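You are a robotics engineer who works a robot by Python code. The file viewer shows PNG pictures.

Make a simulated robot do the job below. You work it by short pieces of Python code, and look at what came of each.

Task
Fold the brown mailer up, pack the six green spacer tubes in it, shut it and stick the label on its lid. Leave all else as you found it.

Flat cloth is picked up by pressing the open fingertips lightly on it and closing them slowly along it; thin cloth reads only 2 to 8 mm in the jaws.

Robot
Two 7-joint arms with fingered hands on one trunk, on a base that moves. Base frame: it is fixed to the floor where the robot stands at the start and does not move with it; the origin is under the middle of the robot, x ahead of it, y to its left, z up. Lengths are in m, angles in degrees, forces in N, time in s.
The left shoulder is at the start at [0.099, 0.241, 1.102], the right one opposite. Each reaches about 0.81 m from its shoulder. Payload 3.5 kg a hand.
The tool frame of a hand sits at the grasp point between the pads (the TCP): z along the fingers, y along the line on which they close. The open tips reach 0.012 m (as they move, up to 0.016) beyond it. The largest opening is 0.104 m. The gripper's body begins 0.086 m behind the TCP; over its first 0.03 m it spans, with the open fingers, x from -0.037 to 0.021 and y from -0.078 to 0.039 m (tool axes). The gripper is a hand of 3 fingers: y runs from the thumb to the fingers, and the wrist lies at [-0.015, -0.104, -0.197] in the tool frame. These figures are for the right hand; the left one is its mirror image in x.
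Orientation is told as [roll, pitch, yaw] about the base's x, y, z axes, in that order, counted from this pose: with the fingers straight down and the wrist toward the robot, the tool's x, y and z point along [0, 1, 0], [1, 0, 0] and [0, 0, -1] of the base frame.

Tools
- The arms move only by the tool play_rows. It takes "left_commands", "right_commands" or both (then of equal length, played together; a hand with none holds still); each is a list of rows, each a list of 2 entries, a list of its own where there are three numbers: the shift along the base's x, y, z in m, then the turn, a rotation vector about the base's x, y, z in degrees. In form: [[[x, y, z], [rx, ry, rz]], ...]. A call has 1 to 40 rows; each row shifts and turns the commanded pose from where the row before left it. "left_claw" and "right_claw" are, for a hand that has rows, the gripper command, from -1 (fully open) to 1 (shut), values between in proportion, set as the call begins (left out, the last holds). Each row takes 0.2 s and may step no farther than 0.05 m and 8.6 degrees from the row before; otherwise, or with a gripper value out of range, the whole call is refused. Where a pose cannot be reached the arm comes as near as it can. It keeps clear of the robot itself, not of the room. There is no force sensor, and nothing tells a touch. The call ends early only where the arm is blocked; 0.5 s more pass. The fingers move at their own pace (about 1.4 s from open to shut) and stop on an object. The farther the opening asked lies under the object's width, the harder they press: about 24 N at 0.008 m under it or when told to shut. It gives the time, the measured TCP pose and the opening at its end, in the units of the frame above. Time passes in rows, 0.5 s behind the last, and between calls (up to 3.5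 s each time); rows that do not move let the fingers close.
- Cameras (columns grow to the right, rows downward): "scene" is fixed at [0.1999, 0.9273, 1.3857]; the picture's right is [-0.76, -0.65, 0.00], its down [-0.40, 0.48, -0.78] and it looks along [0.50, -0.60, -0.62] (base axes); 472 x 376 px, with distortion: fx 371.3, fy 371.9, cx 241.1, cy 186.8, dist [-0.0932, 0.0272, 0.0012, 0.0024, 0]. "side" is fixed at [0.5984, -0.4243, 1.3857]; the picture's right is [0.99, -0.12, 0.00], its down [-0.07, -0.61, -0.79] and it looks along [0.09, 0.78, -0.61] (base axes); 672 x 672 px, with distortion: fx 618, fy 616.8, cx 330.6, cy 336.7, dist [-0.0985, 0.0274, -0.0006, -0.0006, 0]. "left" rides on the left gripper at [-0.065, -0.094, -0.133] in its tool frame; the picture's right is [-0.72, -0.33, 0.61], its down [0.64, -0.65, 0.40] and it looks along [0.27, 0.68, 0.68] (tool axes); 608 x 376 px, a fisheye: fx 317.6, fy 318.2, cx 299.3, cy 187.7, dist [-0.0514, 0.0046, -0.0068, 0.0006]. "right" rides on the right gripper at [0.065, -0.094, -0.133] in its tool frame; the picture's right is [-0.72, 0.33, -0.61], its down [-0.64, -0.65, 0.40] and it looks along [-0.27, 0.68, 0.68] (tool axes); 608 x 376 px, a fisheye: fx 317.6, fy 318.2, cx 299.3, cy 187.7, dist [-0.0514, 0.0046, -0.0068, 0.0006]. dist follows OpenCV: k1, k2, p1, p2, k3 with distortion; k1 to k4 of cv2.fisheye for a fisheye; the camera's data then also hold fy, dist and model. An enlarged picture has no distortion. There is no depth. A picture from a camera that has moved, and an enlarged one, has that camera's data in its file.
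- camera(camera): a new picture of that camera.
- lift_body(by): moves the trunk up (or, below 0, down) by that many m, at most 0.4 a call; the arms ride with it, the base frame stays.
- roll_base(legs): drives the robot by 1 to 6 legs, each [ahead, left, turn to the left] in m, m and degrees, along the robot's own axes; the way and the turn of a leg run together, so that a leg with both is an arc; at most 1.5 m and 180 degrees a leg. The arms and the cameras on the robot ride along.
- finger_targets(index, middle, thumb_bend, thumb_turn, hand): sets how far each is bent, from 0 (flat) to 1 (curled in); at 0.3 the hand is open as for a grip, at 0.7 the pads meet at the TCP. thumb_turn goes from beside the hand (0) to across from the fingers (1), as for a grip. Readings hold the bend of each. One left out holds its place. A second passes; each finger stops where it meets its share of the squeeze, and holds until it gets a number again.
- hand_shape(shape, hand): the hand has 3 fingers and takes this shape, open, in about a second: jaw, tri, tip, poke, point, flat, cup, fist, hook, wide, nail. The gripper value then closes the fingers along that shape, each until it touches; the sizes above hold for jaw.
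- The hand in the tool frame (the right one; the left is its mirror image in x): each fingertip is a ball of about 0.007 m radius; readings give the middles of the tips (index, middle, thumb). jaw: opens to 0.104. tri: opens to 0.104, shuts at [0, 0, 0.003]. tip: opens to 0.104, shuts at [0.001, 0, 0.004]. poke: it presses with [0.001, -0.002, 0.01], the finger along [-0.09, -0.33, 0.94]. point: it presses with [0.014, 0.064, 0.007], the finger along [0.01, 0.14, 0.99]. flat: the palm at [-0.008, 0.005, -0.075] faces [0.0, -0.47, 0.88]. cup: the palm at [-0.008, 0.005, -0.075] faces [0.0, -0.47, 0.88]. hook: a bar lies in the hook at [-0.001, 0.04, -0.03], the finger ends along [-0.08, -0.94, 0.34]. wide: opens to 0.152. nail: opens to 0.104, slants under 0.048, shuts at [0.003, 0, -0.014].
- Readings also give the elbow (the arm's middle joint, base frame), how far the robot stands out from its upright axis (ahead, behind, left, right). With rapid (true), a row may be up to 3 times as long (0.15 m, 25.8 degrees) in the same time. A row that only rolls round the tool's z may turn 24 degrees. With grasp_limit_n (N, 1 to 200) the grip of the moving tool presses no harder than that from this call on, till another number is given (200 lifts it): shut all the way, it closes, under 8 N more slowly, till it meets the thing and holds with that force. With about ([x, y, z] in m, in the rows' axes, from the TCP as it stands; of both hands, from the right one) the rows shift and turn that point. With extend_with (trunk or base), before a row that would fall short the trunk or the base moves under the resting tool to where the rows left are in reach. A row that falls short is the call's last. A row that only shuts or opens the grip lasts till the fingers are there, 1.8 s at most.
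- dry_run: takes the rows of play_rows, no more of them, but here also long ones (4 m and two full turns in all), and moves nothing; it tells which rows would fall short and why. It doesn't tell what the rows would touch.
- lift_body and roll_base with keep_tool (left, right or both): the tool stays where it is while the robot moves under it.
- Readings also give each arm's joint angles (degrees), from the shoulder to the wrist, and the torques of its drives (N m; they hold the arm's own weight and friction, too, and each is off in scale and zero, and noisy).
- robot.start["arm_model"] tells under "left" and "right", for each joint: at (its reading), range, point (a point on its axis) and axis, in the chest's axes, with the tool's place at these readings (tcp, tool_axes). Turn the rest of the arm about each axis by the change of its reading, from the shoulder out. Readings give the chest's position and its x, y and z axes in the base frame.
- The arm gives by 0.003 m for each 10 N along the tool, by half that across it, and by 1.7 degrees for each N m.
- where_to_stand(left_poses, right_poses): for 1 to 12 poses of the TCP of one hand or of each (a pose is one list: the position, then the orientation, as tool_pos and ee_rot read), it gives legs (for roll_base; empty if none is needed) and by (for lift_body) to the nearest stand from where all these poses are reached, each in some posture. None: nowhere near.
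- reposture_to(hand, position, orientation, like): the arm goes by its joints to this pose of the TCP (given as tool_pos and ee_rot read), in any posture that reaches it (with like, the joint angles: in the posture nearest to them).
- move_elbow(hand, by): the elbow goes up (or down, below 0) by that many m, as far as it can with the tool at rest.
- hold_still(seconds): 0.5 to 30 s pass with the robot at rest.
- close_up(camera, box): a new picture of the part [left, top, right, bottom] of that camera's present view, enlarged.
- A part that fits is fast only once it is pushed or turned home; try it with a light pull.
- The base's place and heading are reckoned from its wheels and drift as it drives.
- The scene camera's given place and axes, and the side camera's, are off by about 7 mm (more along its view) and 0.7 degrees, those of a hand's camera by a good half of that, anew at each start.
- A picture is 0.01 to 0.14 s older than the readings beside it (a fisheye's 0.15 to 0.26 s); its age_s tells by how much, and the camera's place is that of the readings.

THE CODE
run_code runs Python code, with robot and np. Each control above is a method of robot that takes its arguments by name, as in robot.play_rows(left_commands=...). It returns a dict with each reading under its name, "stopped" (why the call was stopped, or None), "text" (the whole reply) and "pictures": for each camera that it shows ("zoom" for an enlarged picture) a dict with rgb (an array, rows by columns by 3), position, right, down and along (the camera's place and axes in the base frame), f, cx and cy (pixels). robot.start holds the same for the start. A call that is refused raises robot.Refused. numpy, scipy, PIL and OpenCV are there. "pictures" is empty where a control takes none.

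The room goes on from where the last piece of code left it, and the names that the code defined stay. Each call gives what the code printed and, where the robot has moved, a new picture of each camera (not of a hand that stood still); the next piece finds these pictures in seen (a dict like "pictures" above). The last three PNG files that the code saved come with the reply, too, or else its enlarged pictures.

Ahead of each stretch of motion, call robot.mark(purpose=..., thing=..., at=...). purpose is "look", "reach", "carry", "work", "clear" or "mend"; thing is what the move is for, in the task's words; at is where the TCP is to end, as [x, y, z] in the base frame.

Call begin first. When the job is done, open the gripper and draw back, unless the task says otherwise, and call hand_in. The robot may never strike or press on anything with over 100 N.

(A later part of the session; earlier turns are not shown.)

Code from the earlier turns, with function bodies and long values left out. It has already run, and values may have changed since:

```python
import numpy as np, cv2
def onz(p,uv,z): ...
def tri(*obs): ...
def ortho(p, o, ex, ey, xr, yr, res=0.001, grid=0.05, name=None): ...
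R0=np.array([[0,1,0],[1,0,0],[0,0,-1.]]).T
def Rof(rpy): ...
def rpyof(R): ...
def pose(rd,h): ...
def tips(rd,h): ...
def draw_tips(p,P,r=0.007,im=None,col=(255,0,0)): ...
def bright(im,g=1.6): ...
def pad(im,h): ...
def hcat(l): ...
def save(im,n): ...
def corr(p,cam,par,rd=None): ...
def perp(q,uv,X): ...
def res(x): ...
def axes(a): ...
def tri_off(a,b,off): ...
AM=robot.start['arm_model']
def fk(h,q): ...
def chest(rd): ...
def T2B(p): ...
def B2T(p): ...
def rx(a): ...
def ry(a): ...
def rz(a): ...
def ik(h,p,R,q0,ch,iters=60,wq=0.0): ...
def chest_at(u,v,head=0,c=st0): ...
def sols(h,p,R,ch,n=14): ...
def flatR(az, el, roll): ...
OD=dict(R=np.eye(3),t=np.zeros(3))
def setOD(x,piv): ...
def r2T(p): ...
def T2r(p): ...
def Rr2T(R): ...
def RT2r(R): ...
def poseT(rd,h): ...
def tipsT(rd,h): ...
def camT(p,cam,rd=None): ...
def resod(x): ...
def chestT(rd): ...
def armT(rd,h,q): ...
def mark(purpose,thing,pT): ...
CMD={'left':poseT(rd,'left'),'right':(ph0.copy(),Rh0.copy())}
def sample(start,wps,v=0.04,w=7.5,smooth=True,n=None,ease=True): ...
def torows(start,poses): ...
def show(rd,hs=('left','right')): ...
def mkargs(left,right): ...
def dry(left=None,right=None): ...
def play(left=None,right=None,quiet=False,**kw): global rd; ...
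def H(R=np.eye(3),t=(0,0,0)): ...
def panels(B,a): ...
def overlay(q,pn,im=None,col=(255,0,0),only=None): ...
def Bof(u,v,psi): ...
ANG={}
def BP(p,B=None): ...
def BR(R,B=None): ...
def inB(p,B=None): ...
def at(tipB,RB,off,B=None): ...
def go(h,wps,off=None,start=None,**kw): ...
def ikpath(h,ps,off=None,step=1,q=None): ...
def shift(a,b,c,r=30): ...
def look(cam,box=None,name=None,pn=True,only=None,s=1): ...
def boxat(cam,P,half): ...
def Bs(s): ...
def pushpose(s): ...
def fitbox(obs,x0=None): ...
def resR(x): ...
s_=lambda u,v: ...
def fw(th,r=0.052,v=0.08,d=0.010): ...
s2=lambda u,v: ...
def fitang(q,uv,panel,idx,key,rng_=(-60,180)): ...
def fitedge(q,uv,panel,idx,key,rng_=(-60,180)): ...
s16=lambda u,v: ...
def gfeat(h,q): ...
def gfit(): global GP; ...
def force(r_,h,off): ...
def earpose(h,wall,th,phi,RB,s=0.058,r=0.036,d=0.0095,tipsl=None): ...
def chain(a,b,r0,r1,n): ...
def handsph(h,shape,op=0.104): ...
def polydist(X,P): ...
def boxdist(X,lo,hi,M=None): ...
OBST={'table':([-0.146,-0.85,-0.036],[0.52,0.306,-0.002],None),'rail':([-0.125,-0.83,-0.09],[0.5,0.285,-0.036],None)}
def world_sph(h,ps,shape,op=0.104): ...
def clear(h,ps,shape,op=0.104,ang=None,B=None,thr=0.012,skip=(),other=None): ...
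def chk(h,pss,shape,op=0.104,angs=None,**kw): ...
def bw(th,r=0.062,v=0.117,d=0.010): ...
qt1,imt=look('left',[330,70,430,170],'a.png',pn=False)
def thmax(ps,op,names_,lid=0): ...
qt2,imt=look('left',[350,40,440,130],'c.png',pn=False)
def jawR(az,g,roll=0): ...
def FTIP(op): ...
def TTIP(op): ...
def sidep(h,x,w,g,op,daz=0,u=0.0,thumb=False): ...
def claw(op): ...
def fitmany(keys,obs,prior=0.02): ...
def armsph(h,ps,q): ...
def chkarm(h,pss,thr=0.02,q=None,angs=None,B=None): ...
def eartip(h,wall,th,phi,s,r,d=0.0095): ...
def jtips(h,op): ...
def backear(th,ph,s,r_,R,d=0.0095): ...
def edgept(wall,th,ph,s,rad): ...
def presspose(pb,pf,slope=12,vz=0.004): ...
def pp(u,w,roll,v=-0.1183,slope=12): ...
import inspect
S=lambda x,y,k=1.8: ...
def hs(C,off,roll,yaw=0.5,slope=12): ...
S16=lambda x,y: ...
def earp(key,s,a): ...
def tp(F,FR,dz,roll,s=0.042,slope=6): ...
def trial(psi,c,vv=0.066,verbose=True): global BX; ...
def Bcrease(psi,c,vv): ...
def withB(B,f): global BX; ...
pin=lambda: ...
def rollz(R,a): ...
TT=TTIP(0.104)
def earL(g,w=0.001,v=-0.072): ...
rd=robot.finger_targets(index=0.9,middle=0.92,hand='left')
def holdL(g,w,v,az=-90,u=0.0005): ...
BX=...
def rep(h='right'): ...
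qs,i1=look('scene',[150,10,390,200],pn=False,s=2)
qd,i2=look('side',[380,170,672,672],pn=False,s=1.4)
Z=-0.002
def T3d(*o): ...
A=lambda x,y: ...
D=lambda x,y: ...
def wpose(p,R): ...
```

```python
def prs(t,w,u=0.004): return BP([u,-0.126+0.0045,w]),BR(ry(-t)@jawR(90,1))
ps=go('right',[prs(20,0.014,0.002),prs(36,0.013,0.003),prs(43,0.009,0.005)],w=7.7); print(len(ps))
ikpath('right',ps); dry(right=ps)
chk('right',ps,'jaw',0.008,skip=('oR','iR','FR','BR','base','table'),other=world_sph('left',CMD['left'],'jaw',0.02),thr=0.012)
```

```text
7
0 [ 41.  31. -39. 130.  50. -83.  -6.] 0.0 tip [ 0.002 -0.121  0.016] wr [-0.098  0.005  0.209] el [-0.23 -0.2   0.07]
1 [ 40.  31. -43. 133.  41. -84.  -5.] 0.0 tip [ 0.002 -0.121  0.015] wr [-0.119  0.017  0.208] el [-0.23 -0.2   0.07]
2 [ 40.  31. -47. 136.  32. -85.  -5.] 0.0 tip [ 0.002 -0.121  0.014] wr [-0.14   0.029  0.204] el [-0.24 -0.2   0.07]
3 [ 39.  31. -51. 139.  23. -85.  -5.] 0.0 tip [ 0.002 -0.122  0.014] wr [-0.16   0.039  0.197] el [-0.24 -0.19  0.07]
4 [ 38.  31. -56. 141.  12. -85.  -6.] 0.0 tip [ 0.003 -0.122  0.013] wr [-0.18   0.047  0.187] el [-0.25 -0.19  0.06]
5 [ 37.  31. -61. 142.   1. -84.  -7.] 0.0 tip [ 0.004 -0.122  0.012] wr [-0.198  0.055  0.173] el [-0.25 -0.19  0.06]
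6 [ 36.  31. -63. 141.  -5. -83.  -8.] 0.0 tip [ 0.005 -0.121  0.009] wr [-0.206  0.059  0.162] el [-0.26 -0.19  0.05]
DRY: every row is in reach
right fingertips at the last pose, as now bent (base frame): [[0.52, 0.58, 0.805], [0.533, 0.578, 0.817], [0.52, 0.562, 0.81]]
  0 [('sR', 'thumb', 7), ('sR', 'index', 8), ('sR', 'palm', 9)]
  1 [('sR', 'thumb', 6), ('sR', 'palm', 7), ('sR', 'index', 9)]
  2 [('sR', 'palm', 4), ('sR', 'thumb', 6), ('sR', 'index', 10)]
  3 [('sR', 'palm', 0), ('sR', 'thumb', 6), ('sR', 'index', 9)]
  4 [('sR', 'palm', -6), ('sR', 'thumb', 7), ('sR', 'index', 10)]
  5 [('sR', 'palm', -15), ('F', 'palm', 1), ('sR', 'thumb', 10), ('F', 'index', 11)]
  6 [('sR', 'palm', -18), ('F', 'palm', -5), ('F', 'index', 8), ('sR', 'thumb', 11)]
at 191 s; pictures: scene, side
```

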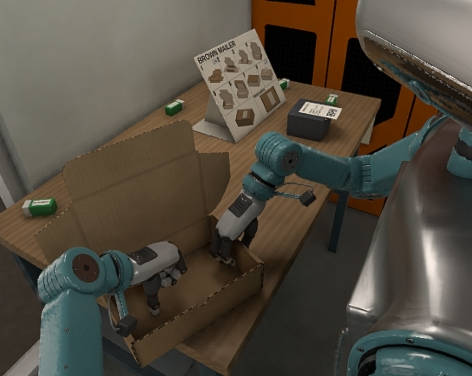

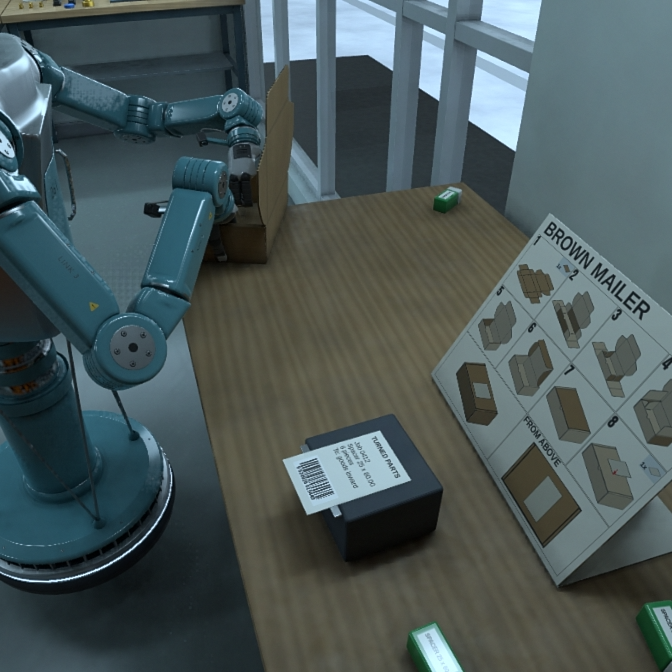

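```python
ps=go('right',[prs(20,0.0145,0.002),prs(34,0.015,0.003),prs(41,0.012,0.004)],w=8)+[prs(41,0.004,0.004)]
mark('work','right inner wall of the mailer (tabs into their slots)',ps[-1][0])
play(right=ps,right_claw=1,grasp_limit_n=16); rep(); print(force(rd,'left',TT))
q3,i3=look('scene',[190,210,280,282],pn=False,s=1.8)
q2,i2=look('left',[240,50,420,190],pn=False,s=1.5)
q1,i1=look('right',[320,90,460,220],pn=False,s=1.3)
save(i1,'/tmp/a.png'); save(i2,'/tmp/b.png'); save(i3,'/tmp/c.png')
```

```text
right T [-0.0533  0.1078  0.015 ] err [-1.7 -0.2 11. ] rot [ 1.2  2.2 -0.8] w 0.0127 q [36, 30, -60, 142, 2, -85, -7]
   tips [[-0.0522, 0.119, 0.0102], [-0.0394, 0.1149, 0.0208], [-0.056, 0.1, 0.0123]] bend [0.69, 0.68, 0.68, 1.0] tq [-1.08, 3.58, -2.43, -2.69, 2.43, -0.75, -0.49]
right F [  0.2   4.4 -22.4] w 0.0127 [[-0.0011, 0.0143, 0.0102], [0.0123, 0.0158, 0.0208], [0.0033, -0.0046, 0.0123]]
(array([ -0.2,   1.3, -19. ]), array([-6.57,  2.74, -5.82, -2.97, -1.87, -1.11, -0.22]))
at 193 s; pictures: scene, right, side, a.png, b.png, c.png
```

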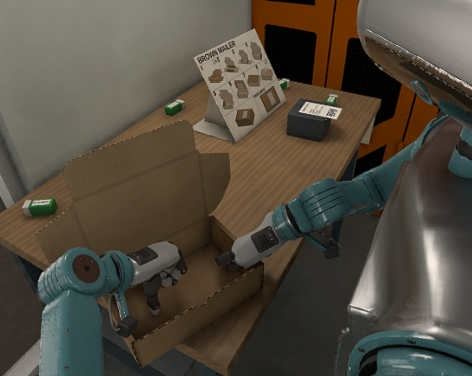

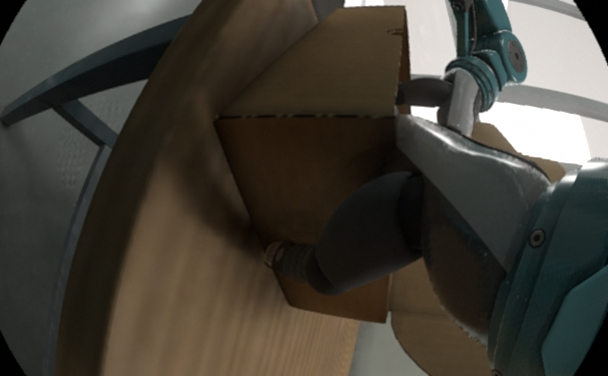

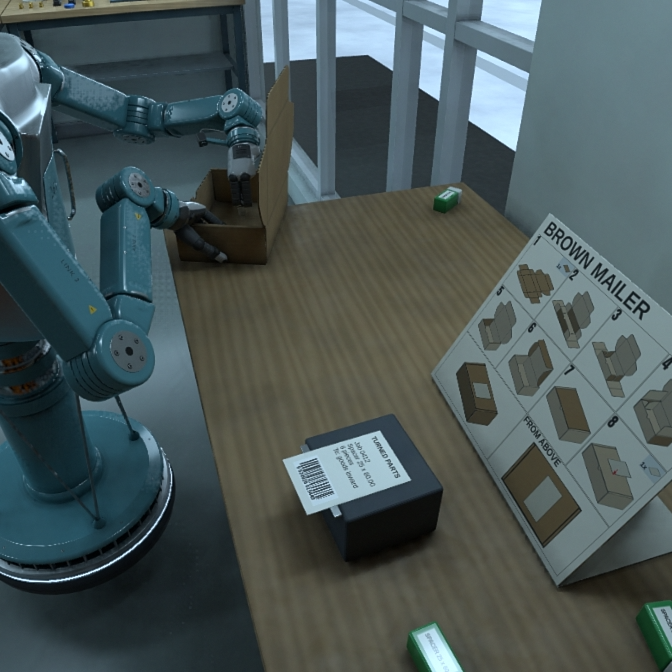

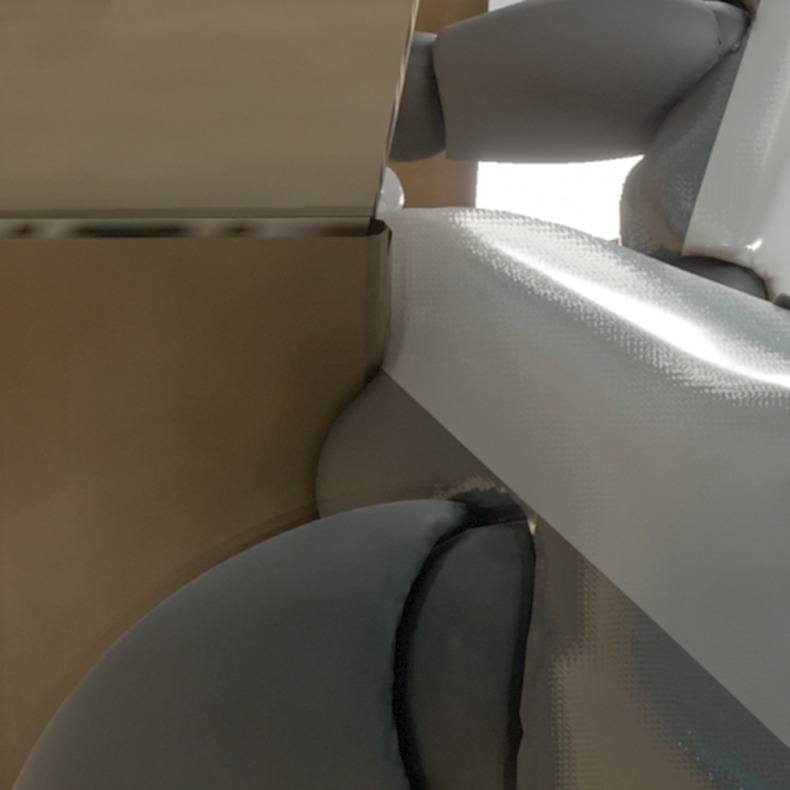

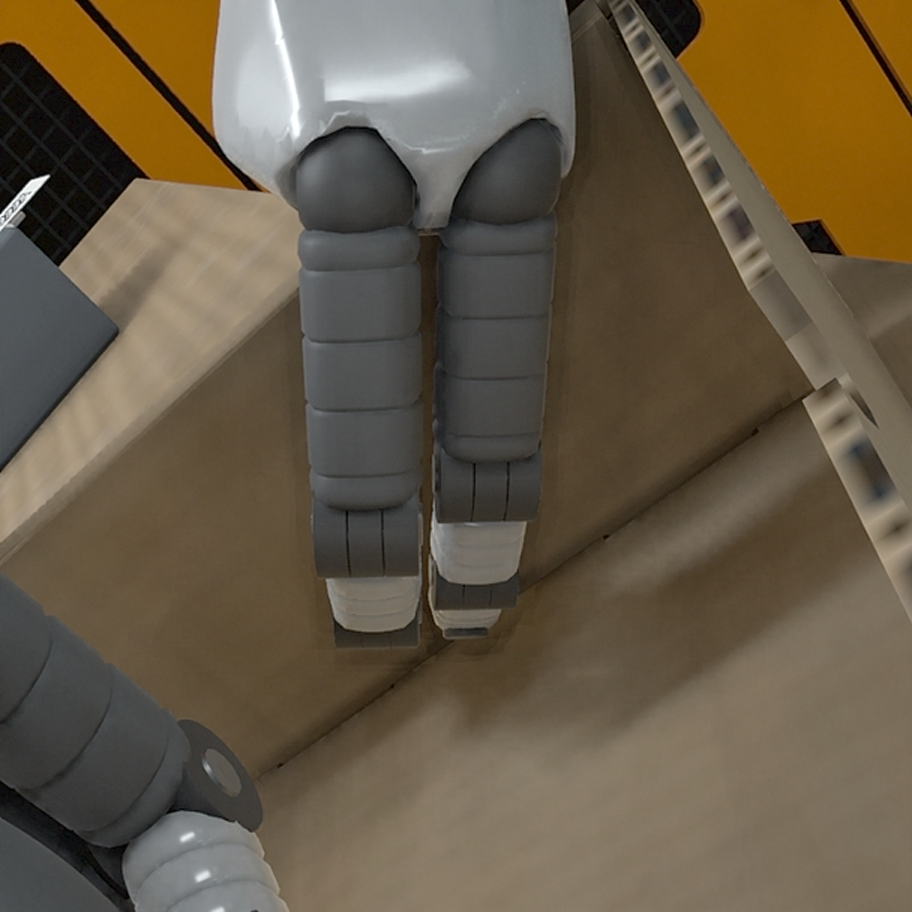

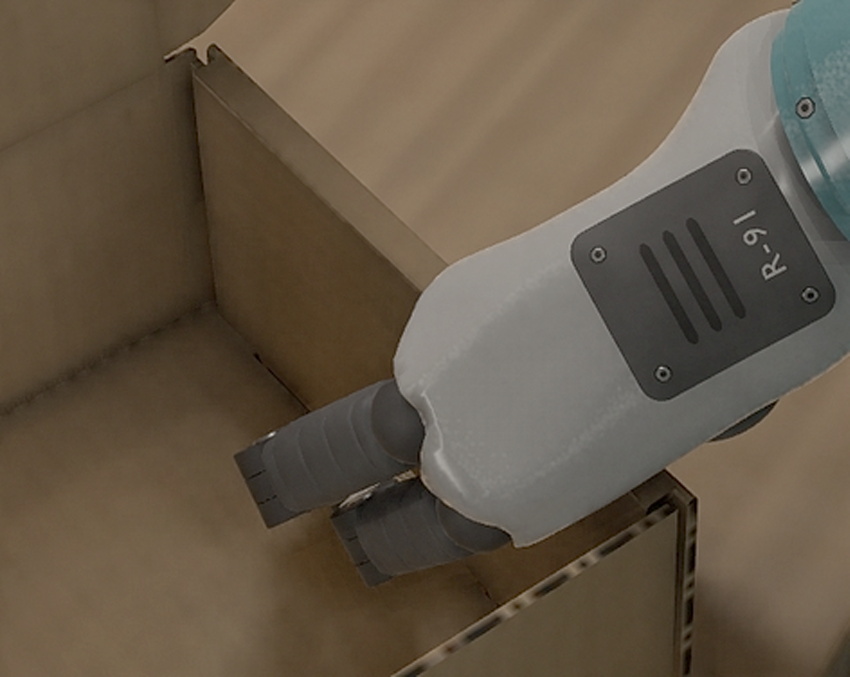

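```python
ANG.update(oR=90,sR=90,iR=90,FR=90,BR=90,F=90,B=89.5)
def zz(cam,c,half):
    h,w=(376,472) if cam=='scene' else (672,672); hy=half*h/w
    x=min(max(c[0],half),w-half); y=min(max(c[1],hy),h-hy)
    q,im=look(cam,[int(x-half),int(y-hy),int(x+half),int(y+hy)],pn=False); return q,im
z1s,a=zz('scene',(40,207),30); z2s,b=zz('scene',(175,107),25); z3s,c=zz('scene',(284,84),25); z4s,d=zz('scene',(331,100),25)
save(np.vstack([np.hstack([a,b]),np.hstack([c,d])]),'/tmp/a.png')
z1d,a=zz('side',(446,200),30); z4d,b=zz('side',(435,640),40); z3d,c=zz('side',(650,635),40)
save(np.hstack([a,b]),'/tmp/b.png'); save(c,'/tmp/c.png')
```

```text
at 193 s; pictures: a.png, b.png, c.png
```

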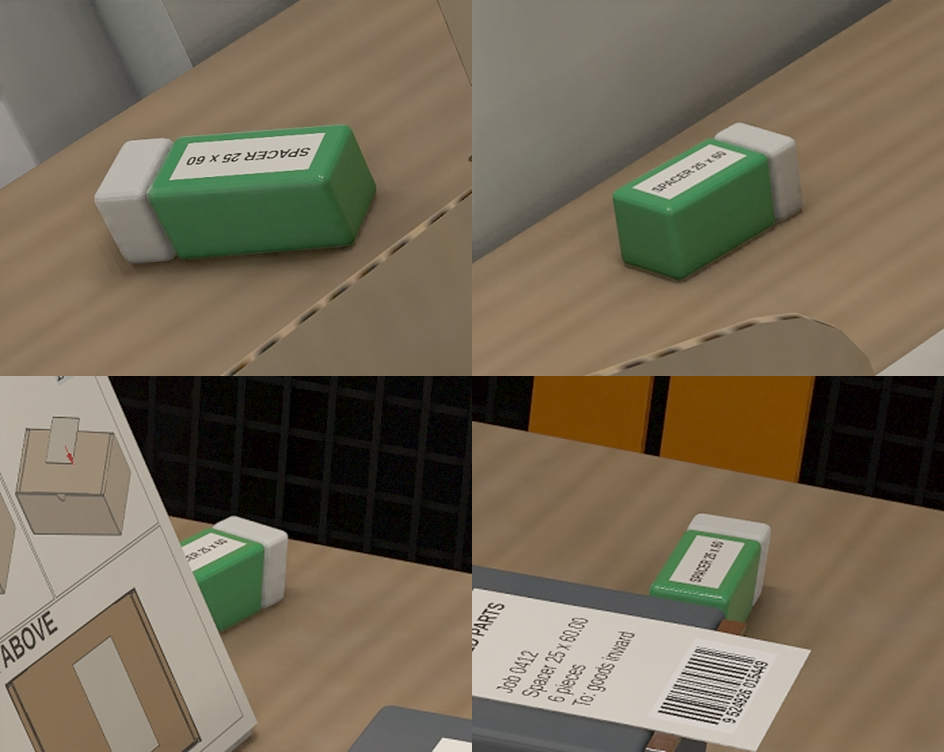

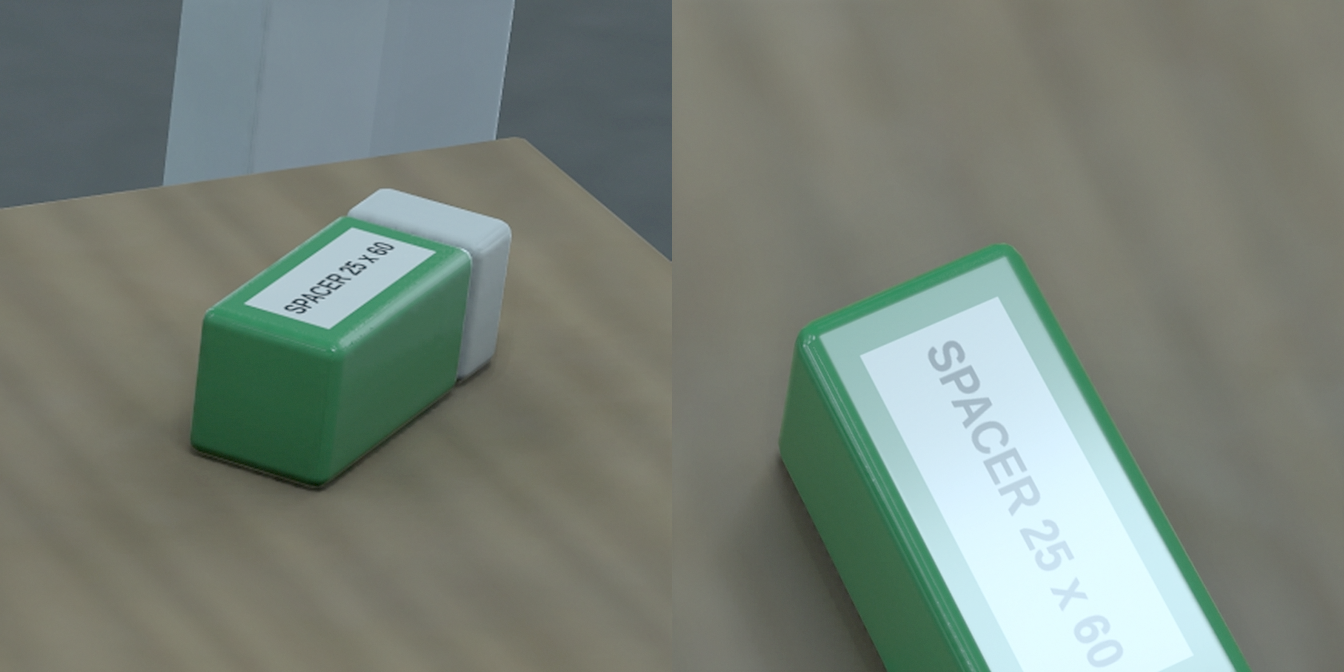

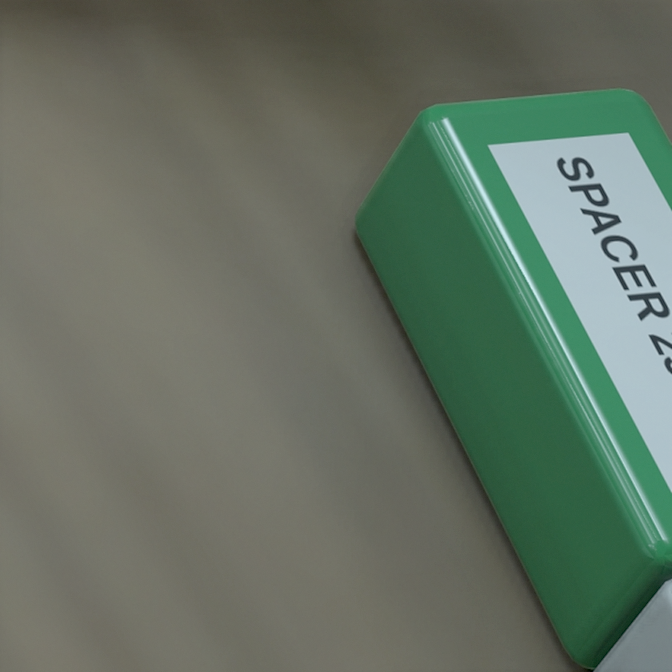

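```python
P=np.array([tri((z1s,a),(z1d,b))[0] for a,b in(((169,181),(351,227)),((187,143),(436,251)),((326,133),(330,329)),((310,169),(245,304)))]); print(P.round(4),np.linalg.norm(P[0]-P[3]),np.linalg.norm(P[0]-P[1]))
for a,b in(((95,197),(385,188)),((325,183),(203,318)),((348,124),(340,352)),((349,247),(190,447))): print(T3d((z1s,a),(z1d,b)))
hT=P[:,2].mean()
def tubepose(C):  # label corners: two at the cap end, then two at the closed end
    C=np.array(C); a=(C[0]+C[1]-C[2]-C[3])/2; return C.mean(0).round(4),round(float(np.degrees(np.arctan2(a[1],a[0]))),1),np.linalg.norm(a).round(4)
print('T1',tubepose(P))
o=lambda x,y,dx=0,dy=0:[x-dx,y-dy]
print('T2',tubepose([onz(z2s,o(*p,472),hT)[0] for p in((709,144),(738,153),(661,201),(632,188))]))
print('T4 scene',tubepose([onz(z4s,o(*p,472,376),hT)[0] for p in((697,533),(736,539),(714,589),(668,582))]))
print('T4 side',[onz(z4d,o(*p,672),hT)[0].round(4) for p in((861,354),(998,297),(1190,658),(1025,671))])
print('T3 side',[onz(z3d,p,hT)[0].round(4) for p in((489,145),(628,133),(670,490),(655,548),(432,108),(635,92))],[onz(z3d,p,Z)[0].round(4) for p in((356,228),(585,668))])
print('T3 scene',[onz(z3s,o(*p,0,376),hT)[0].round(4) for p in((214,531),(246,539),(200,563))])
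```

```text
[[0.4466 0.214  0.0276]
 [0.4573 0.1991 0.0278]
 [0.4221 0.174  0.0276]
 [0.4115 0.1886 0.0276]] 0.04324387782695703 0.018346735502976188
(array([0.4619, 0.2297, 0.0268]), array([0.0006, 0.0006]))
(array([0.4037, 0.1898, 0.0255]), array([0.0006, 0.0006]))
(array([0.4208, 0.1668, 0.0265]), array([0.0006, 0.0006]))
(array([ 0.4047,  0.1908, -0.0018]), array([0.0006, 0.0006]))
T1 (array([0.4344, 0.1939, 0.0277]), 35.6, np.float64(0.0432))
T2 (array([ 0.4661, -0.3697,  0.0277]), -92.8, np.float64(0.0439))
T4 scene (array([ 0.    , -0.6568,  0.0277]), -83.8, np.float64(0.0456))
T4 side [array([-0.0108, -0.6405,  0.0277]), array([ 0.0072, -0.6394,  0.0277]), array([ 0.0098, -0.6821,  0.0277]), array([-0.0081, -0.6778,  0.0277])]
T3 side [array([ 0.2143, -0.6923,  0.0277]), array([ 0.2319, -0.6963,  0.0277]), array([ 0.2048, -0.7325,  0.0277]), array([ 0.1983, -0.7372,  0.0277]), array([ 0.2109, -0.6862,  0.0277]), array([ 0.2366, -0.6924,  0.0277])] [array([ 0.2107, -0.6865, -0.002 ]), array([ 0.1998, -0.7387, -0.002 ])]
T3 scene [array([ 0.2191, -0.7338,  0.0277]), array([ 0.2042, -0.732 ,  0.0277]), array([ 0.2109, -0.7013,  0.0277])]
at 193 s; pictures: none, as the robot has not moved
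```

```python
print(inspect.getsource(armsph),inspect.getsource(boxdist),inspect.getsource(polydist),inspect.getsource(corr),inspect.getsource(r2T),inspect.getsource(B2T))
print({k:(np.round(v[0],3).tolist(),np.round(v[1],3).tolist()) for k,v in OBST.items()},OBST['table'][2],OD)
print(chestT(rd)); print(AM['left']['point'][0],AM['left']['point'][1],AM['left']['point'][2],AM['left']['point'][3])
q,im=look('side',[0,100,260,620],pn=False,s=1.3); save(im,'/tmp/a.png')
q2,im=look('scene',[300,0,472,376],pn=False,s=1.8); save(im,'/tmp/b.png')
```

```text
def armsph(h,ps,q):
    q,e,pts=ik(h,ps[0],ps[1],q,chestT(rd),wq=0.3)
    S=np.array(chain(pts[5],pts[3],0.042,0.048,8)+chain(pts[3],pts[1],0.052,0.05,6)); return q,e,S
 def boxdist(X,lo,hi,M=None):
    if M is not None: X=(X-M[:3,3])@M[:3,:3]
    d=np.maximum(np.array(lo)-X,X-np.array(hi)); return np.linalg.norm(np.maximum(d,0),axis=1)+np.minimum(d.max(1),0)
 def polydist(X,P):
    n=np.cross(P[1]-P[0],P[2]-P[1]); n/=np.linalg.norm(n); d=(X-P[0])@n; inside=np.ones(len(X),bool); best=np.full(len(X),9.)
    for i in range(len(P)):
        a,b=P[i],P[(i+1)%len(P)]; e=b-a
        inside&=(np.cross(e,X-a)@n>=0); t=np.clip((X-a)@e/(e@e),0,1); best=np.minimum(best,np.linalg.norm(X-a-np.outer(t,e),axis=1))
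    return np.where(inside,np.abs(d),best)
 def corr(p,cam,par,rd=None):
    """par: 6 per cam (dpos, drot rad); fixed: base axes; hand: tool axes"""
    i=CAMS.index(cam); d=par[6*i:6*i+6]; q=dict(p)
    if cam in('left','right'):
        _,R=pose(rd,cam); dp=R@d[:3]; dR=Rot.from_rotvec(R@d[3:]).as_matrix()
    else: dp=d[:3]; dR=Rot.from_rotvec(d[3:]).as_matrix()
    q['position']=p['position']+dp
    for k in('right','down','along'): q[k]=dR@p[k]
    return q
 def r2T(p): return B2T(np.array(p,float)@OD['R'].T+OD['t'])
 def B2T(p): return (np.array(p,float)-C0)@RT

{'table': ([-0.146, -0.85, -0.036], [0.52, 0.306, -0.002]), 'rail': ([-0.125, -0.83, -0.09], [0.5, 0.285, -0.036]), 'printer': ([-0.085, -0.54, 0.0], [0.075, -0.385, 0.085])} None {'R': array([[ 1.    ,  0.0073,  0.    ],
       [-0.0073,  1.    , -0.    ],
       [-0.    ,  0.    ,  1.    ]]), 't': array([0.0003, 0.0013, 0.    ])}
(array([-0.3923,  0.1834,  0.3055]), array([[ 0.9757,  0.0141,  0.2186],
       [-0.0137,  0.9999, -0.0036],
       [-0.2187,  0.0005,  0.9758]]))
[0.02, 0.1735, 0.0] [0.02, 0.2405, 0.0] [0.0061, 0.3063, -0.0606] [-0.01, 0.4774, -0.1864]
at 193 s; pictures: a.png, b.png
```

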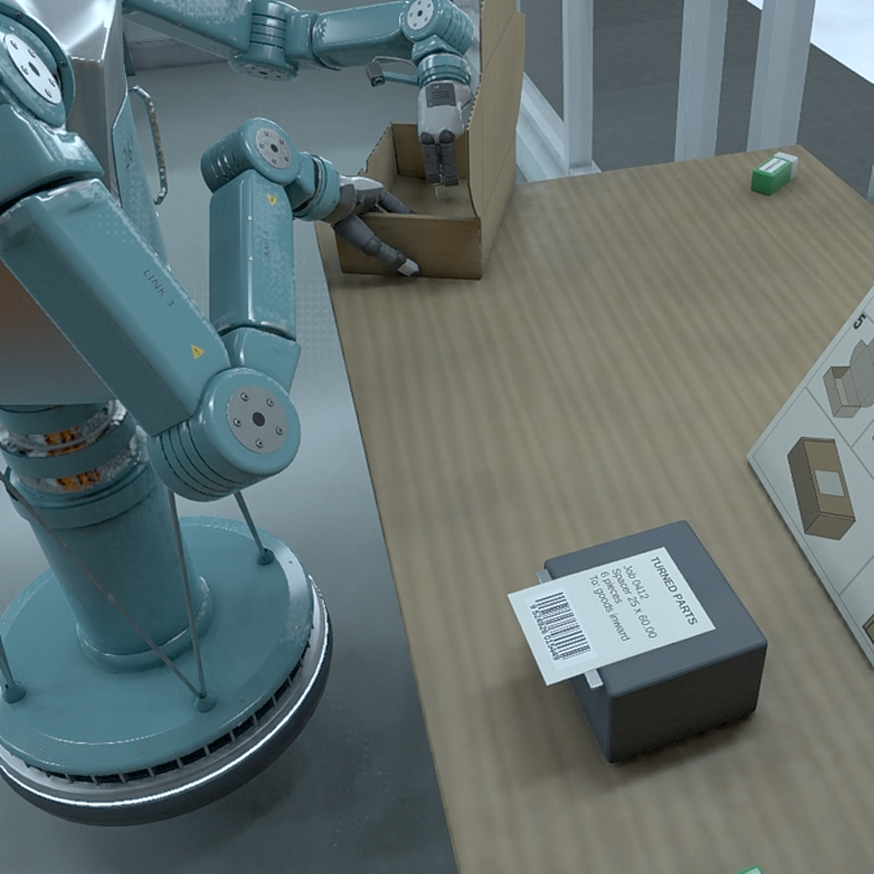

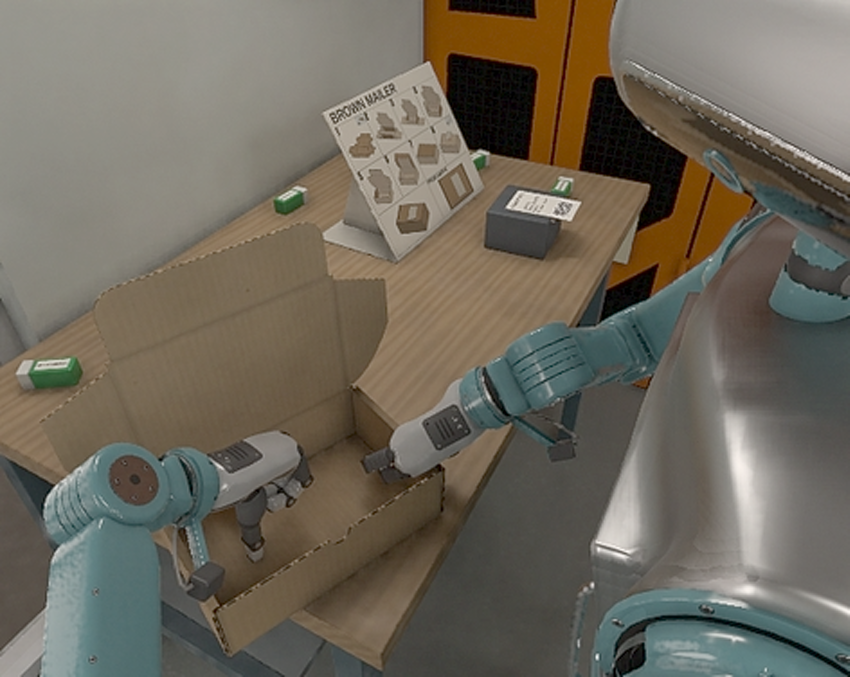

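```python
print('handle',tri((q,[165/1.3,190/1.3]),(q2,[580/1.8,670/1.8])))
def baseT(rd):
    x,y,hd=rd['robot x, y, heading']; p=r2T([x,y,0.8017]); a=Rr2T(rz(hd)); return p[0],p[1],float(np.degrees(np.arctan2(a[1,0],a[0,0])))
b0=baseT(rd); cp0,cR0=chestT(rd); print(b0)
CHL=(rz(-b0[2])@(cp0-[b0[0],b0[1],0]),rz(-b0[2])@cR0)
def chestAt(u,v,hd,lift=0): return np.array([u,v,lift])+rz(hd)@CHL[0],rz(hd)@CHL[1]
CARD={'face':np.array([[0.1695,-0.291,0],[0.1547,-0.630,0],[0.291,-0.634,0.237],[0.306,-0.295,0.237]]),'foot':np.array([[0.17,-0.30,0.002],[0.155,-0.63,0.002],[0.337,-0.63,0.002],[0.351,-0.31,0.002]]),
      'strut':np.array([[0.19,-0.33,0],[0.33,-0.34,0],[0.28,-0.33,0.19]]),'strut2':np.array([[0.18,-0.59,0],[0.32,-0.6,0],[0.27,-0.59,0.19]]),'back':np.array([[0.33,-0.34,0],[0.32,-0.6,0],[0.27,-0.59,0.19],[0.28,-0.33,0.19]])}
OBST['printer']=([-0.055,-0.533,0.0],[0.068,-0.405,0.073],None); OBST['label']=([-0.083,-0.515,0.07],[0.04,-0.428,0.075],None)
OBST['table']=([-0.146,-0.815,-0.036],[0.53,0.306,-0.002],None); OBST['wall']=([0.56,-1.5,-0.8],[0.7,0.15,1.5],None)
def dists(X,r,B,ang=None,skip=()):
    out={}
    for n,P in list(panels(B,ANG if ang is None else ang).items())+[('card_'+k,v) for k,v in CARD.items()]:
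        if n.startswith('slot') or n in skip or n in('FL','FR','BL','BR'): continue
        d=polydist(X,P)-r-0.0015; out[n]=(d.min(),d.argmin())
    for n,(lo,hi,M) in OBST.items():
        if n in skip: continue
        d=boxdist(X,lo,hi,M)-r; out[n]=(d.min(),d.argmin())
    return out
def evalpath(h,pss,ch,B,q,op=0.06,thr=0.025,skip=(),ang=None,verbose=True,tag=''):
    worst={}; emax=0
    for i,ps in enumerate(pss):
        q,e,pts=ik(h,ps[0],ps[1],q,ch,wq=0.3); emax=max(emax,e)
        SA=np.array(chain(pts[5],pts[3],0.045,0.048,8)+chain(pts[3],pts[1],0.052,0.05,6)); X,r,N=world_sph(h,ps,'jaw',op[i] if np.ndim(op) else op)
        X=np.vstack([X,SA[:,:3]]); r=np.r_[r,SA[:,3]]; N=N+['fore']*8+['upper']*6
        for n,(d,j) in dists(X,r,B,ang,skip).items():
            if d<thr and d<worst.get(n,(9,))[0]: worst[n]=(d,N[j],i)
    if verbose: print(tag,'q',q.round(0).tolist(),'e',round(emax,4),'wr',pts[5].round(3),'el',pts[3].round(2),'reach',np.linalg.norm(pts[5]-pts[1]).round(3),{k:(int(v[0]*1000),v[1],v[2]) for k,v in worst.items()})
    return q,worst,emax
TUBE={1:(0.4405,0.198,35.6),2:(0.466,-0.377,-92.8),3:(0.2165,-0.7225,-103.3),4:(0.0,-0.668,-86),5:(0.46,-0.745,-150)}
def gR(az,g,lean): return rz(az)@rx(lean)@ry(-g)@R0     # lean>0: fingers point to the left of az
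print(gR(0,0,30)[:,2])
qL0=np.array([45,30,-35,100,60,-70,-10.]); qR0=qL0.copy()
Bp=Bof(-0.02,-0.215,0)
for st in((-0.34,-0.08,-40,-0.1),(-0.33,-0.05,-45,-0.1),(-0.34,-0.1,-30,-0.15)):
    ch=chestAt(*st); print('stand',st,'shoulder',(ch[0]+ch[1]@np.array(AM['left']['point'][1])).round(3))
    evalpath('left',[(np.array([0.4405,0.198,0.018]),gR(-54.4,12,40))],ch,Bp,qL0,tag=' T1',skip=('table',))
    for g,l in((10,-55),(15,-60)):
        evalpath('left',[(np.array([0.466,-0.365,0.018]),gR(-2.8,g,l))],ch,Bp,qL0,tag=' T2',thr=0.05)
```

```text
handle (array([-0.3064,  0.2685,  0.0669]), [0.0035, 0.0035])
(np.float64(-0.47118089055223106), np.float64(0.18453534695309767), -1.0392636200483392)
[ 0.     0.5   -0.866]
stand (-0.34, -0.08, -40, -0.1) shoulder [-0.111  0.042  0.201]
 T1 q [-16.0, 56.0, 58.0, 92.0, 74.0, -55.0, -64.0] e 0.0 wr [0.277 0.257 0.159] el [0.01 0.28 0.06] reach 0.445 {}
 T2 q [60.0, 14.0, -3.0, 65.0, 18.0, -46.0, 58.0] e 0.0001 wr [ 0.336 -0.205  0.107] el [ 0.12 -0.05  0.02] reach 0.52 {'base': (19, 'upper', 0), 'B': (7, 'upper', 0), 'lid': (15, 'upper', 0), 'dL': (-3, 'upper', 0), 'oL': (3, 'upper', 0), 'sL': (5, 'upper', 0), 'iL': (13, 'upper', 0), 'card_strut': (40, 'cam', 0), 'card_back': (40, 'cam', 0), 'table': (-25, 'upper', 0), 'rail': (8, 'upper', 0), 'wall': (35, 'middle', 0)}
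 T2 q [56.0, 9.0, 4.0, 68.0, 10.0, -41.0, 59.0] e 0.0 wr [ 0.322 -0.209  0.087] el [ 0.09 -0.07  0.01] reach 0.512 {'base': (-11, 'upper', 0), 'B': (-10, 'upper', 0), 'lid': (9, 'upper', 0), 'dL': (-1, 'upper', 0), 'oL': (-12, 'upper', 0), 'sL': (0, 'upper', 0), 'iL': (-3, 'upper', 0), 'card_strut': (31, 'cam', 0), 'card_back': (31, 'cam', 0), 'table': (-43, 'upper', 0), 'rail': (-9, 'upper', 0), 'wall': (39, 'middle', 0)}
stand (-0.33, -0.05, -45, -0.1) shoulder [-0.091  0.051  0.201]
 T1 q [-22.0, 50.0, 67.0, 98.0, 71.0, -57.0, -61.0] e 0.0 wr [0.277 0.257 0.159] el [0.02 0.29 0.05] reach 0.424 {}
 T2 q [57.0, 16.0, 0.0, 70.0, 14.0, -48.0, 61.0] e 0.0 wr [ 0.337 -0.206  0.107] el [ 0.13 -0.05  0.01] reach 0.508 {'base': (26, 'upper', 0), 'B': (16, 'upper', 0), 'lid': (27, 'upper', 0), 'dL': (3, 'upper', 0), 'oL': (13, 'upper', 0), 'sL': (18, 'upper', 0), 'iL': (23, 'upper', 0), 'card_strut': (40, 'cam', 0), 'card_back': (40, 'cam', 0), 'table': (-36, 'upper', 0), 'rail': (-2, 'upper', 0), 'wall': (35, 'middle', 0)}
 T2 q [54.0, 10.0, 8.0, 73.0, 7.0, -43.0, 61.0] e 0.0 wr [ 0.322 -0.209  0.087] el [ 0.1  -0.06 -0.  ] reach 0.501 {'base': (-4, 'upper', 0), 'B': (-2, 'upper', 0), 'lid': (17, 'upper', 0), 'dL': (7, 'upper', 0), 'oL': (-4, 'upper', 0), 'sL': (8, 'upper', 0), 'iL': (4, 'upper', 0), 'card_strut': (31, 'cam', 0), 'card_back': (31, 'cam', 0), 'table': (-54, 'upper', 0), 'rail': (-20, 'upper', 0), 'wall': (39, 'middle', 0)}
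stand (-0.34, -0.1, -30, -0.15) shoulder [-0.135  0.06   0.151]
 T1 q [4.0, 71.0, 33.0, 88.0, 78.0, -53.0, -58.0] e 0.0 wr [0.277 0.257 0.159] el [0.02 0.31 0.06] reach 0.457 {}
 T2 q [73.0, 6.0, -12.0, 54.0, 20.0, -46.0, 58.0] e 0.0001 wr [ 0.336 -0.206  0.107] el [ 0.12 -0.05  0.03] reach 0.543 {'base': (18, 'upper', 0), 'B': (9, 'upper', 0), 'lid': (20, 'upper', 0), 'dL': (4, 'upper', 0), 'oL': (5, 'upper', 0), 'sL': (10, 'upper', 0), 'iL': (15, 'upper', 0), 'card_strut': (40, 'cam', 0), 'card_back': (40, 'cam', 0), 'table': (-24, 'upper', 0), 'rail': (9, 'upper', 0), 'wall': (35, 'middle', 0)}
 T2 q [68.0, 2.0, -6.0, 59.0, 11.0, -41.0, 62.0] e 0.0 wr [ 0.322 -0.209  0.087] el [ 0.1  -0.06  0.  ] reach 0.534 {'base': (-6, 'upper', 0), 'B': (-4, 'upper', 0), 'lid': (22, 'upper', 0), 'dL': (13, 'upper', 0), 'oL': (-6, 'upper', 0), 'sL': (12, 'upper', 0), 'iL': (2, 'upper', 0), 'card_strut': (31, 'cam', 0), 'card_back': (31, 'cam', 0), 'table': (-47, 'upper', 0), 'rail': (-13, 'upper', 0), 'wall': (39, 'middle', 0)}
at 193 s; pictures: none, as the robot has not moved
```

```python
Bp=Bof(-0.025,-0.215,0)
def RB(p,R,st):  # robot-frame pose at a stand -> T
    return np.array([st[0],st[1],0])+rz(st[2])@np.array(p,float),rz(st[2])@R
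pinR=lambda B:withB(B,lambda:prs(41,0.0165,0.004))
Bs=[BX.copy(),Bcrease(-15,-0.015,0.03),Bcrease(-4,-0.018,-0.15),Bp]
r0=pinR(BX); psR=[r0,r0,r0]; psR+=go('right',[pinR(B) for B in Bs[1:]],start=r0,v=0.04,w=5)
pl,Rl=CMD['left']
Lpark=RB([0.27,0.44,0.19],gR(-10,12,12),b0)
psL=go('left',[(pl+[0,0,0.04],Rl),(pl+[-0.02,0.015,0.105],Rl),(np.array([-0.10,0.38,0.175]),gR(-58,15,8)),Lpark],v=0.045,w=8)
print(len(psR),len(psL),Lpark[0])
def Bfrom(ps):
    p,R=ps; R0_=prs(41,0.0165,0.004); Rz=R@R0_[1].T@BX[:3,:3]; t=p-Rz@np.array([0.004,-0.1215,0.0165]); return H(Rz,t)
ch=chestT(rd); q=rd['left_joint angles']; qr=rd['right_joint angles']
for i in range(len(psR)):
    B=Bfrom(psR[i]); q,w,e=evalpath('left',[psL[min(i,len(psL)-1)]],ch,B,q,op=0.06,thr=0.02,verbose=False)
    qr,w2,e2=evalpath('right',[psR[i]],ch,B,qr,op=0.01,thr=0.02,verbose=False,skip=('oR','sR','iR','base','F','table'))
    print(i,{k:(int(v[0]*1000),v[1]) for k,v in w.items()},{k:(int(v[0]*1000),v[1]) for k,v in w2.items()},round(e,3),round(e2,3),qr.round(0))
dry(left=psL,right=psR)
```

```text
16 15 [-0.1932  0.6196  0.19  ]
0 {'base': (19, 'thumb')} {} 0.0 0.0 [ 36.  30. -61. 142.  -1. -84.  -8.]
1 {} {} 0.0 0.0 [ 36.  30. -61. 142.  -1. -84.  -8.]
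2 {} {} 0.0 0.0 [ 36.  30. -61. 142.  -1. -84.  -8.]
3 {} {} 0.0 0.0 [ 37.  36. -58. 142.   5. -78. -10.]
4 {} {} 0.0 0.0 [ 38.  46. -53. 140.  16. -67. -13.]
5 {} {} 0.0 0.0 [ 38.  56. -50. 139.  25. -55. -17.]
6 {} {} 0.0 0.0 [ 37.  66. -48. 138.  33. -44. -21.]
7 {} {} 0.046 0.0 [ 36.  76. -48. 135.  42. -32. -27.]
8 {} {} 0.092 0.0 [ 38.  84. -52. 131.  58. -21. -43.]
9 {} {} 0.117 0.0 [ 39.  90. -54. 126.  94. -15. -79.]
10 {} {} 0.123 0.0 [  41.   94.  -58.  120.  131.  -17. -117.]
11 {} {} 0.112 0.0 [  45.   96.  -63.  113.  148.  -24. -135.]
12 {} {} 0.089 0.0 [  48.   97.  -66.  106.  156.  -32. -145.]
13 {} {} 0.058 0.0 [  50.   97.  -68.   98.  160.  -40. -151.]
14 {} {} 0.039 0.0 [  51.   96.  -69.   89.  162.  -48. -154.]
15 {} {} 0.038 0.0 [  52.   94.  -69.   83.  162.  -53. -156.]
DRY: left hand would fall short: row 8, 9, 10, 11, 12, 13, 14, 15 (row 8: joint 4 at its end (1 is at the shoulder); short by 0.026 m and 5.0 degrees; the last pose is in reach with the trunk moved by -0.1 m; with extend_with the robot looks for a place from which the rows are in reach)
left fingertips at the last pose, as now bent (base frame): [[0.254, 1.029, 1.024], [0.255, 1.041, 1.031], [0.218, 1.043, 0.978]]
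right fingertips at the last pose, as now bent (base frame): [[0.636, 0.149, 0.814], [0.647, 0.153, 0.824], [0.643, 0.131, 0.816]]
at 193 s; pictures: scene, side
```

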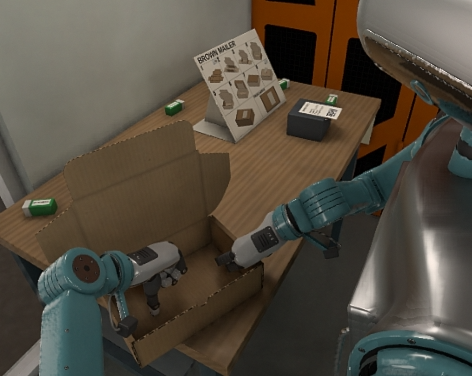

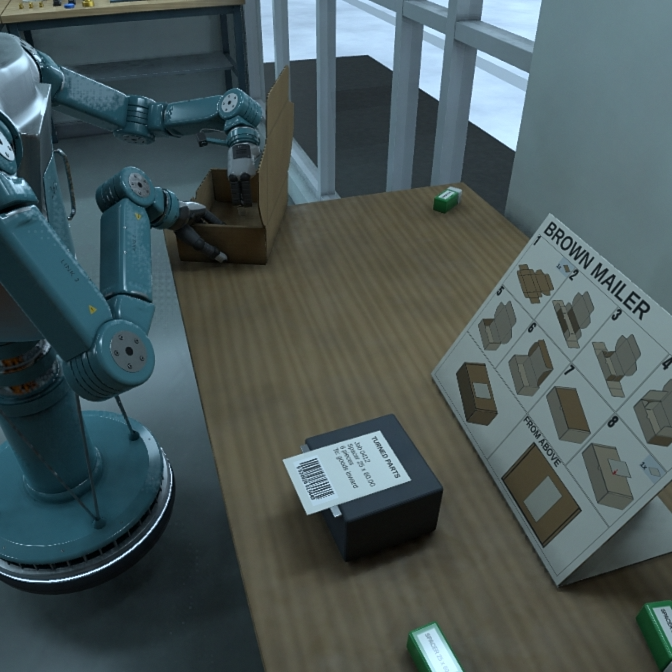

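```python
qf,_=look('side',pn=False)
print('floor pts',[onz(qf,p,-0.8017)[0].round(2).tolist() for p in((325,197),(403,190),(285,170),(300,195),(250,147),(60,140))])
qf,_=look('scene',pn=False); print([onz(qf,p,-0.8017)[0].round(2).tolist() for p in((20,370),(60,320),(375,215),(340,208))])
stB=(-0.33,-0.05,-45,0)
Lpark=RB([0.40,0.56,0.13],gR(-10,12,12),b0); print(Lpark[0],RB([0.40,0.56,0.13],np.eye(3),stB)[0])
psL=go('left',[(pl+[0,0,0.04],Rl),(pl+[-0.015,0.02,0.105],Rl),(np.array([0.0,0.46,0.145]),gR(-58,15,8)),Lpark],v=0.046,w=8); print(len(psL))
q=rd['left_joint angles']
for i in range(len(psL)):
    B=Bfrom(psR[min(i,len(psR)-1)]); q,w,e=evalpath('left',[psL[i]],ch,B,q,op=0.06,thr=0.025,verbose=False)
    if w or e>1e-3: print(i,{k:(int(v[0]*1000),v[1]) for k,v in w.items()},round(e,3))
print(q.round(0)); r=dry(left=psL,right=psR)
```

```text
floor pts [[0.72, 1.94, -0.8], [1.14, 1.9, -0.8], [0.61, 2.35, -0.8], [0.6, 2.01, -0.8], [0.5, 2.76, -0.8], [-0.63, 3.3, -0.8]]
[[0.77, 0.4, -0.8], [0.8, 0.17, -0.8], [-0.22, -1.12, -0.8], [-0.03, -1.09, -0.8]]
[-0.0611  0.7372  0.13  ] [0.3488 0.0631 0.13  ]
15
0 {'base': (20, 'thumb'), 'table': (23, 'thumb')} 0.0
[ 52. 124. -65. 115. 132. -13. -45.]
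DRY: every row is in reach
left fingertips at the last pose, as now bent (base frame): [[0.359, 1.171, 0.963], [0.36, 1.183, 0.971], [0.323, 1.185, 0.918]]
right fingertips at the last pose, as now bent (base frame): [[0.636, 0.149, 0.814], [0.647, 0.153, 0.824], [0.643, 0.131, 0.816]]
at 193 s; pictures: scene, side
```

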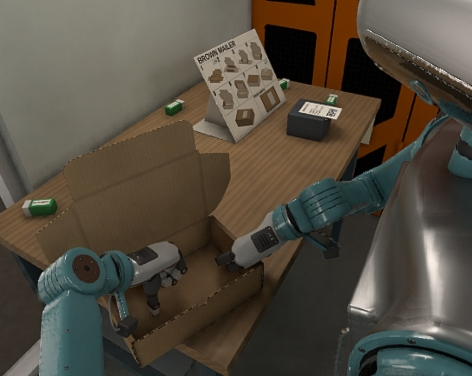

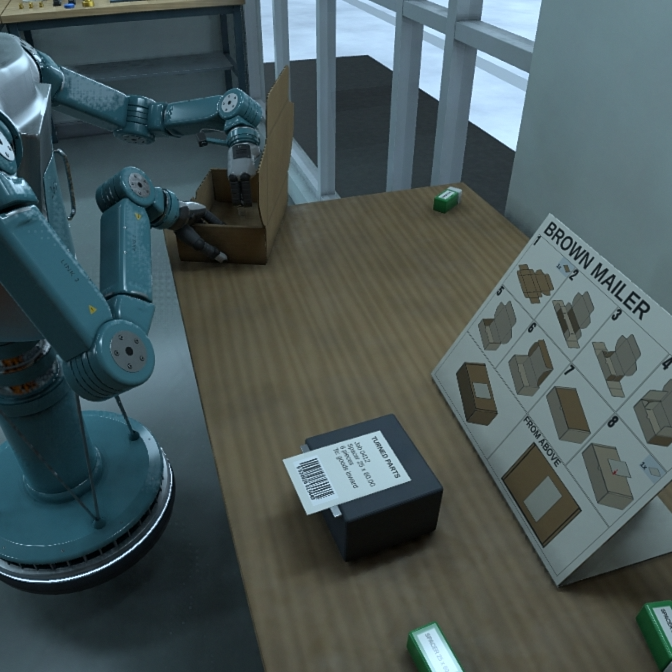

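```python
q1,i1=look('scene',None,'a.png',s=2)
q2,i2=look('side',None,'b.png')
for a,b in zip([None]+psL,psR):
    print(None if a is None else (a[0].round(3),np.round(rpyof(a[1]),0) if False else ''),b[0].round(3))
print(CMD['left'][0],CMD['right'][0])
print(ANG)
```

```text
None [-0.052  0.108  0.016]
(array([0.007, 0.22 , 0.043]), '') [-0.052  0.108  0.016]
(array([0.001, 0.225, 0.091]), '') [-0.052  0.108  0.016]
(array([-0.008,  0.242,  0.124]), '') [-0.038  0.091  0.016]
(array([-0.007,  0.27 ,  0.131]), '') [-0.016  0.058  0.016]
(array([-0.005,  0.308,  0.137]), '') [-0.01   0.024  0.016]
(array([-0.003,  0.354,  0.141]), '') [-0.01  -0.013  0.016]
(array([-0.001,  0.402,  0.144]), '') [-0.011 -0.051  0.016]
(array([-0.   ,  0.449,  0.145]), '') [-0.012 -0.089  0.016]
(array([-0.001,  0.492,  0.145]), '') [-0.013 -0.128  0.016]
(array([-0.006,  0.535,  0.144]), '') [-0.014 -0.165  0.016]
(array([-0.014,  0.578,  0.143]), '') [-0.015 -0.203  0.016]
(array([-0.025,  0.622,  0.141]), '') [-0.017 -0.241  0.016]
(array([-0.038,  0.667,  0.137]), '') [-0.018 -0.278  0.016]
(array([-0.053,  0.712,  0.133]), '') [-0.02  -0.316  0.016]
(array([-0.061,  0.737,  0.13 ]), '') [-0.021 -0.337  0.016]
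[0.0067 0.2202 0.0176] [-0.0516  0.108   0.004 ]
{'F': 90, 'FL': 90, 'B': 89.5, 'lid': 0, 'BL': 90, 'oL': 90, 'sL': 88, 'iL': 92, 'FR': 90, 'BR': 90, 'oR': 90, 'sR': 90, 'iR': 90}
at 193 s; pictures: a.png, b.png
```

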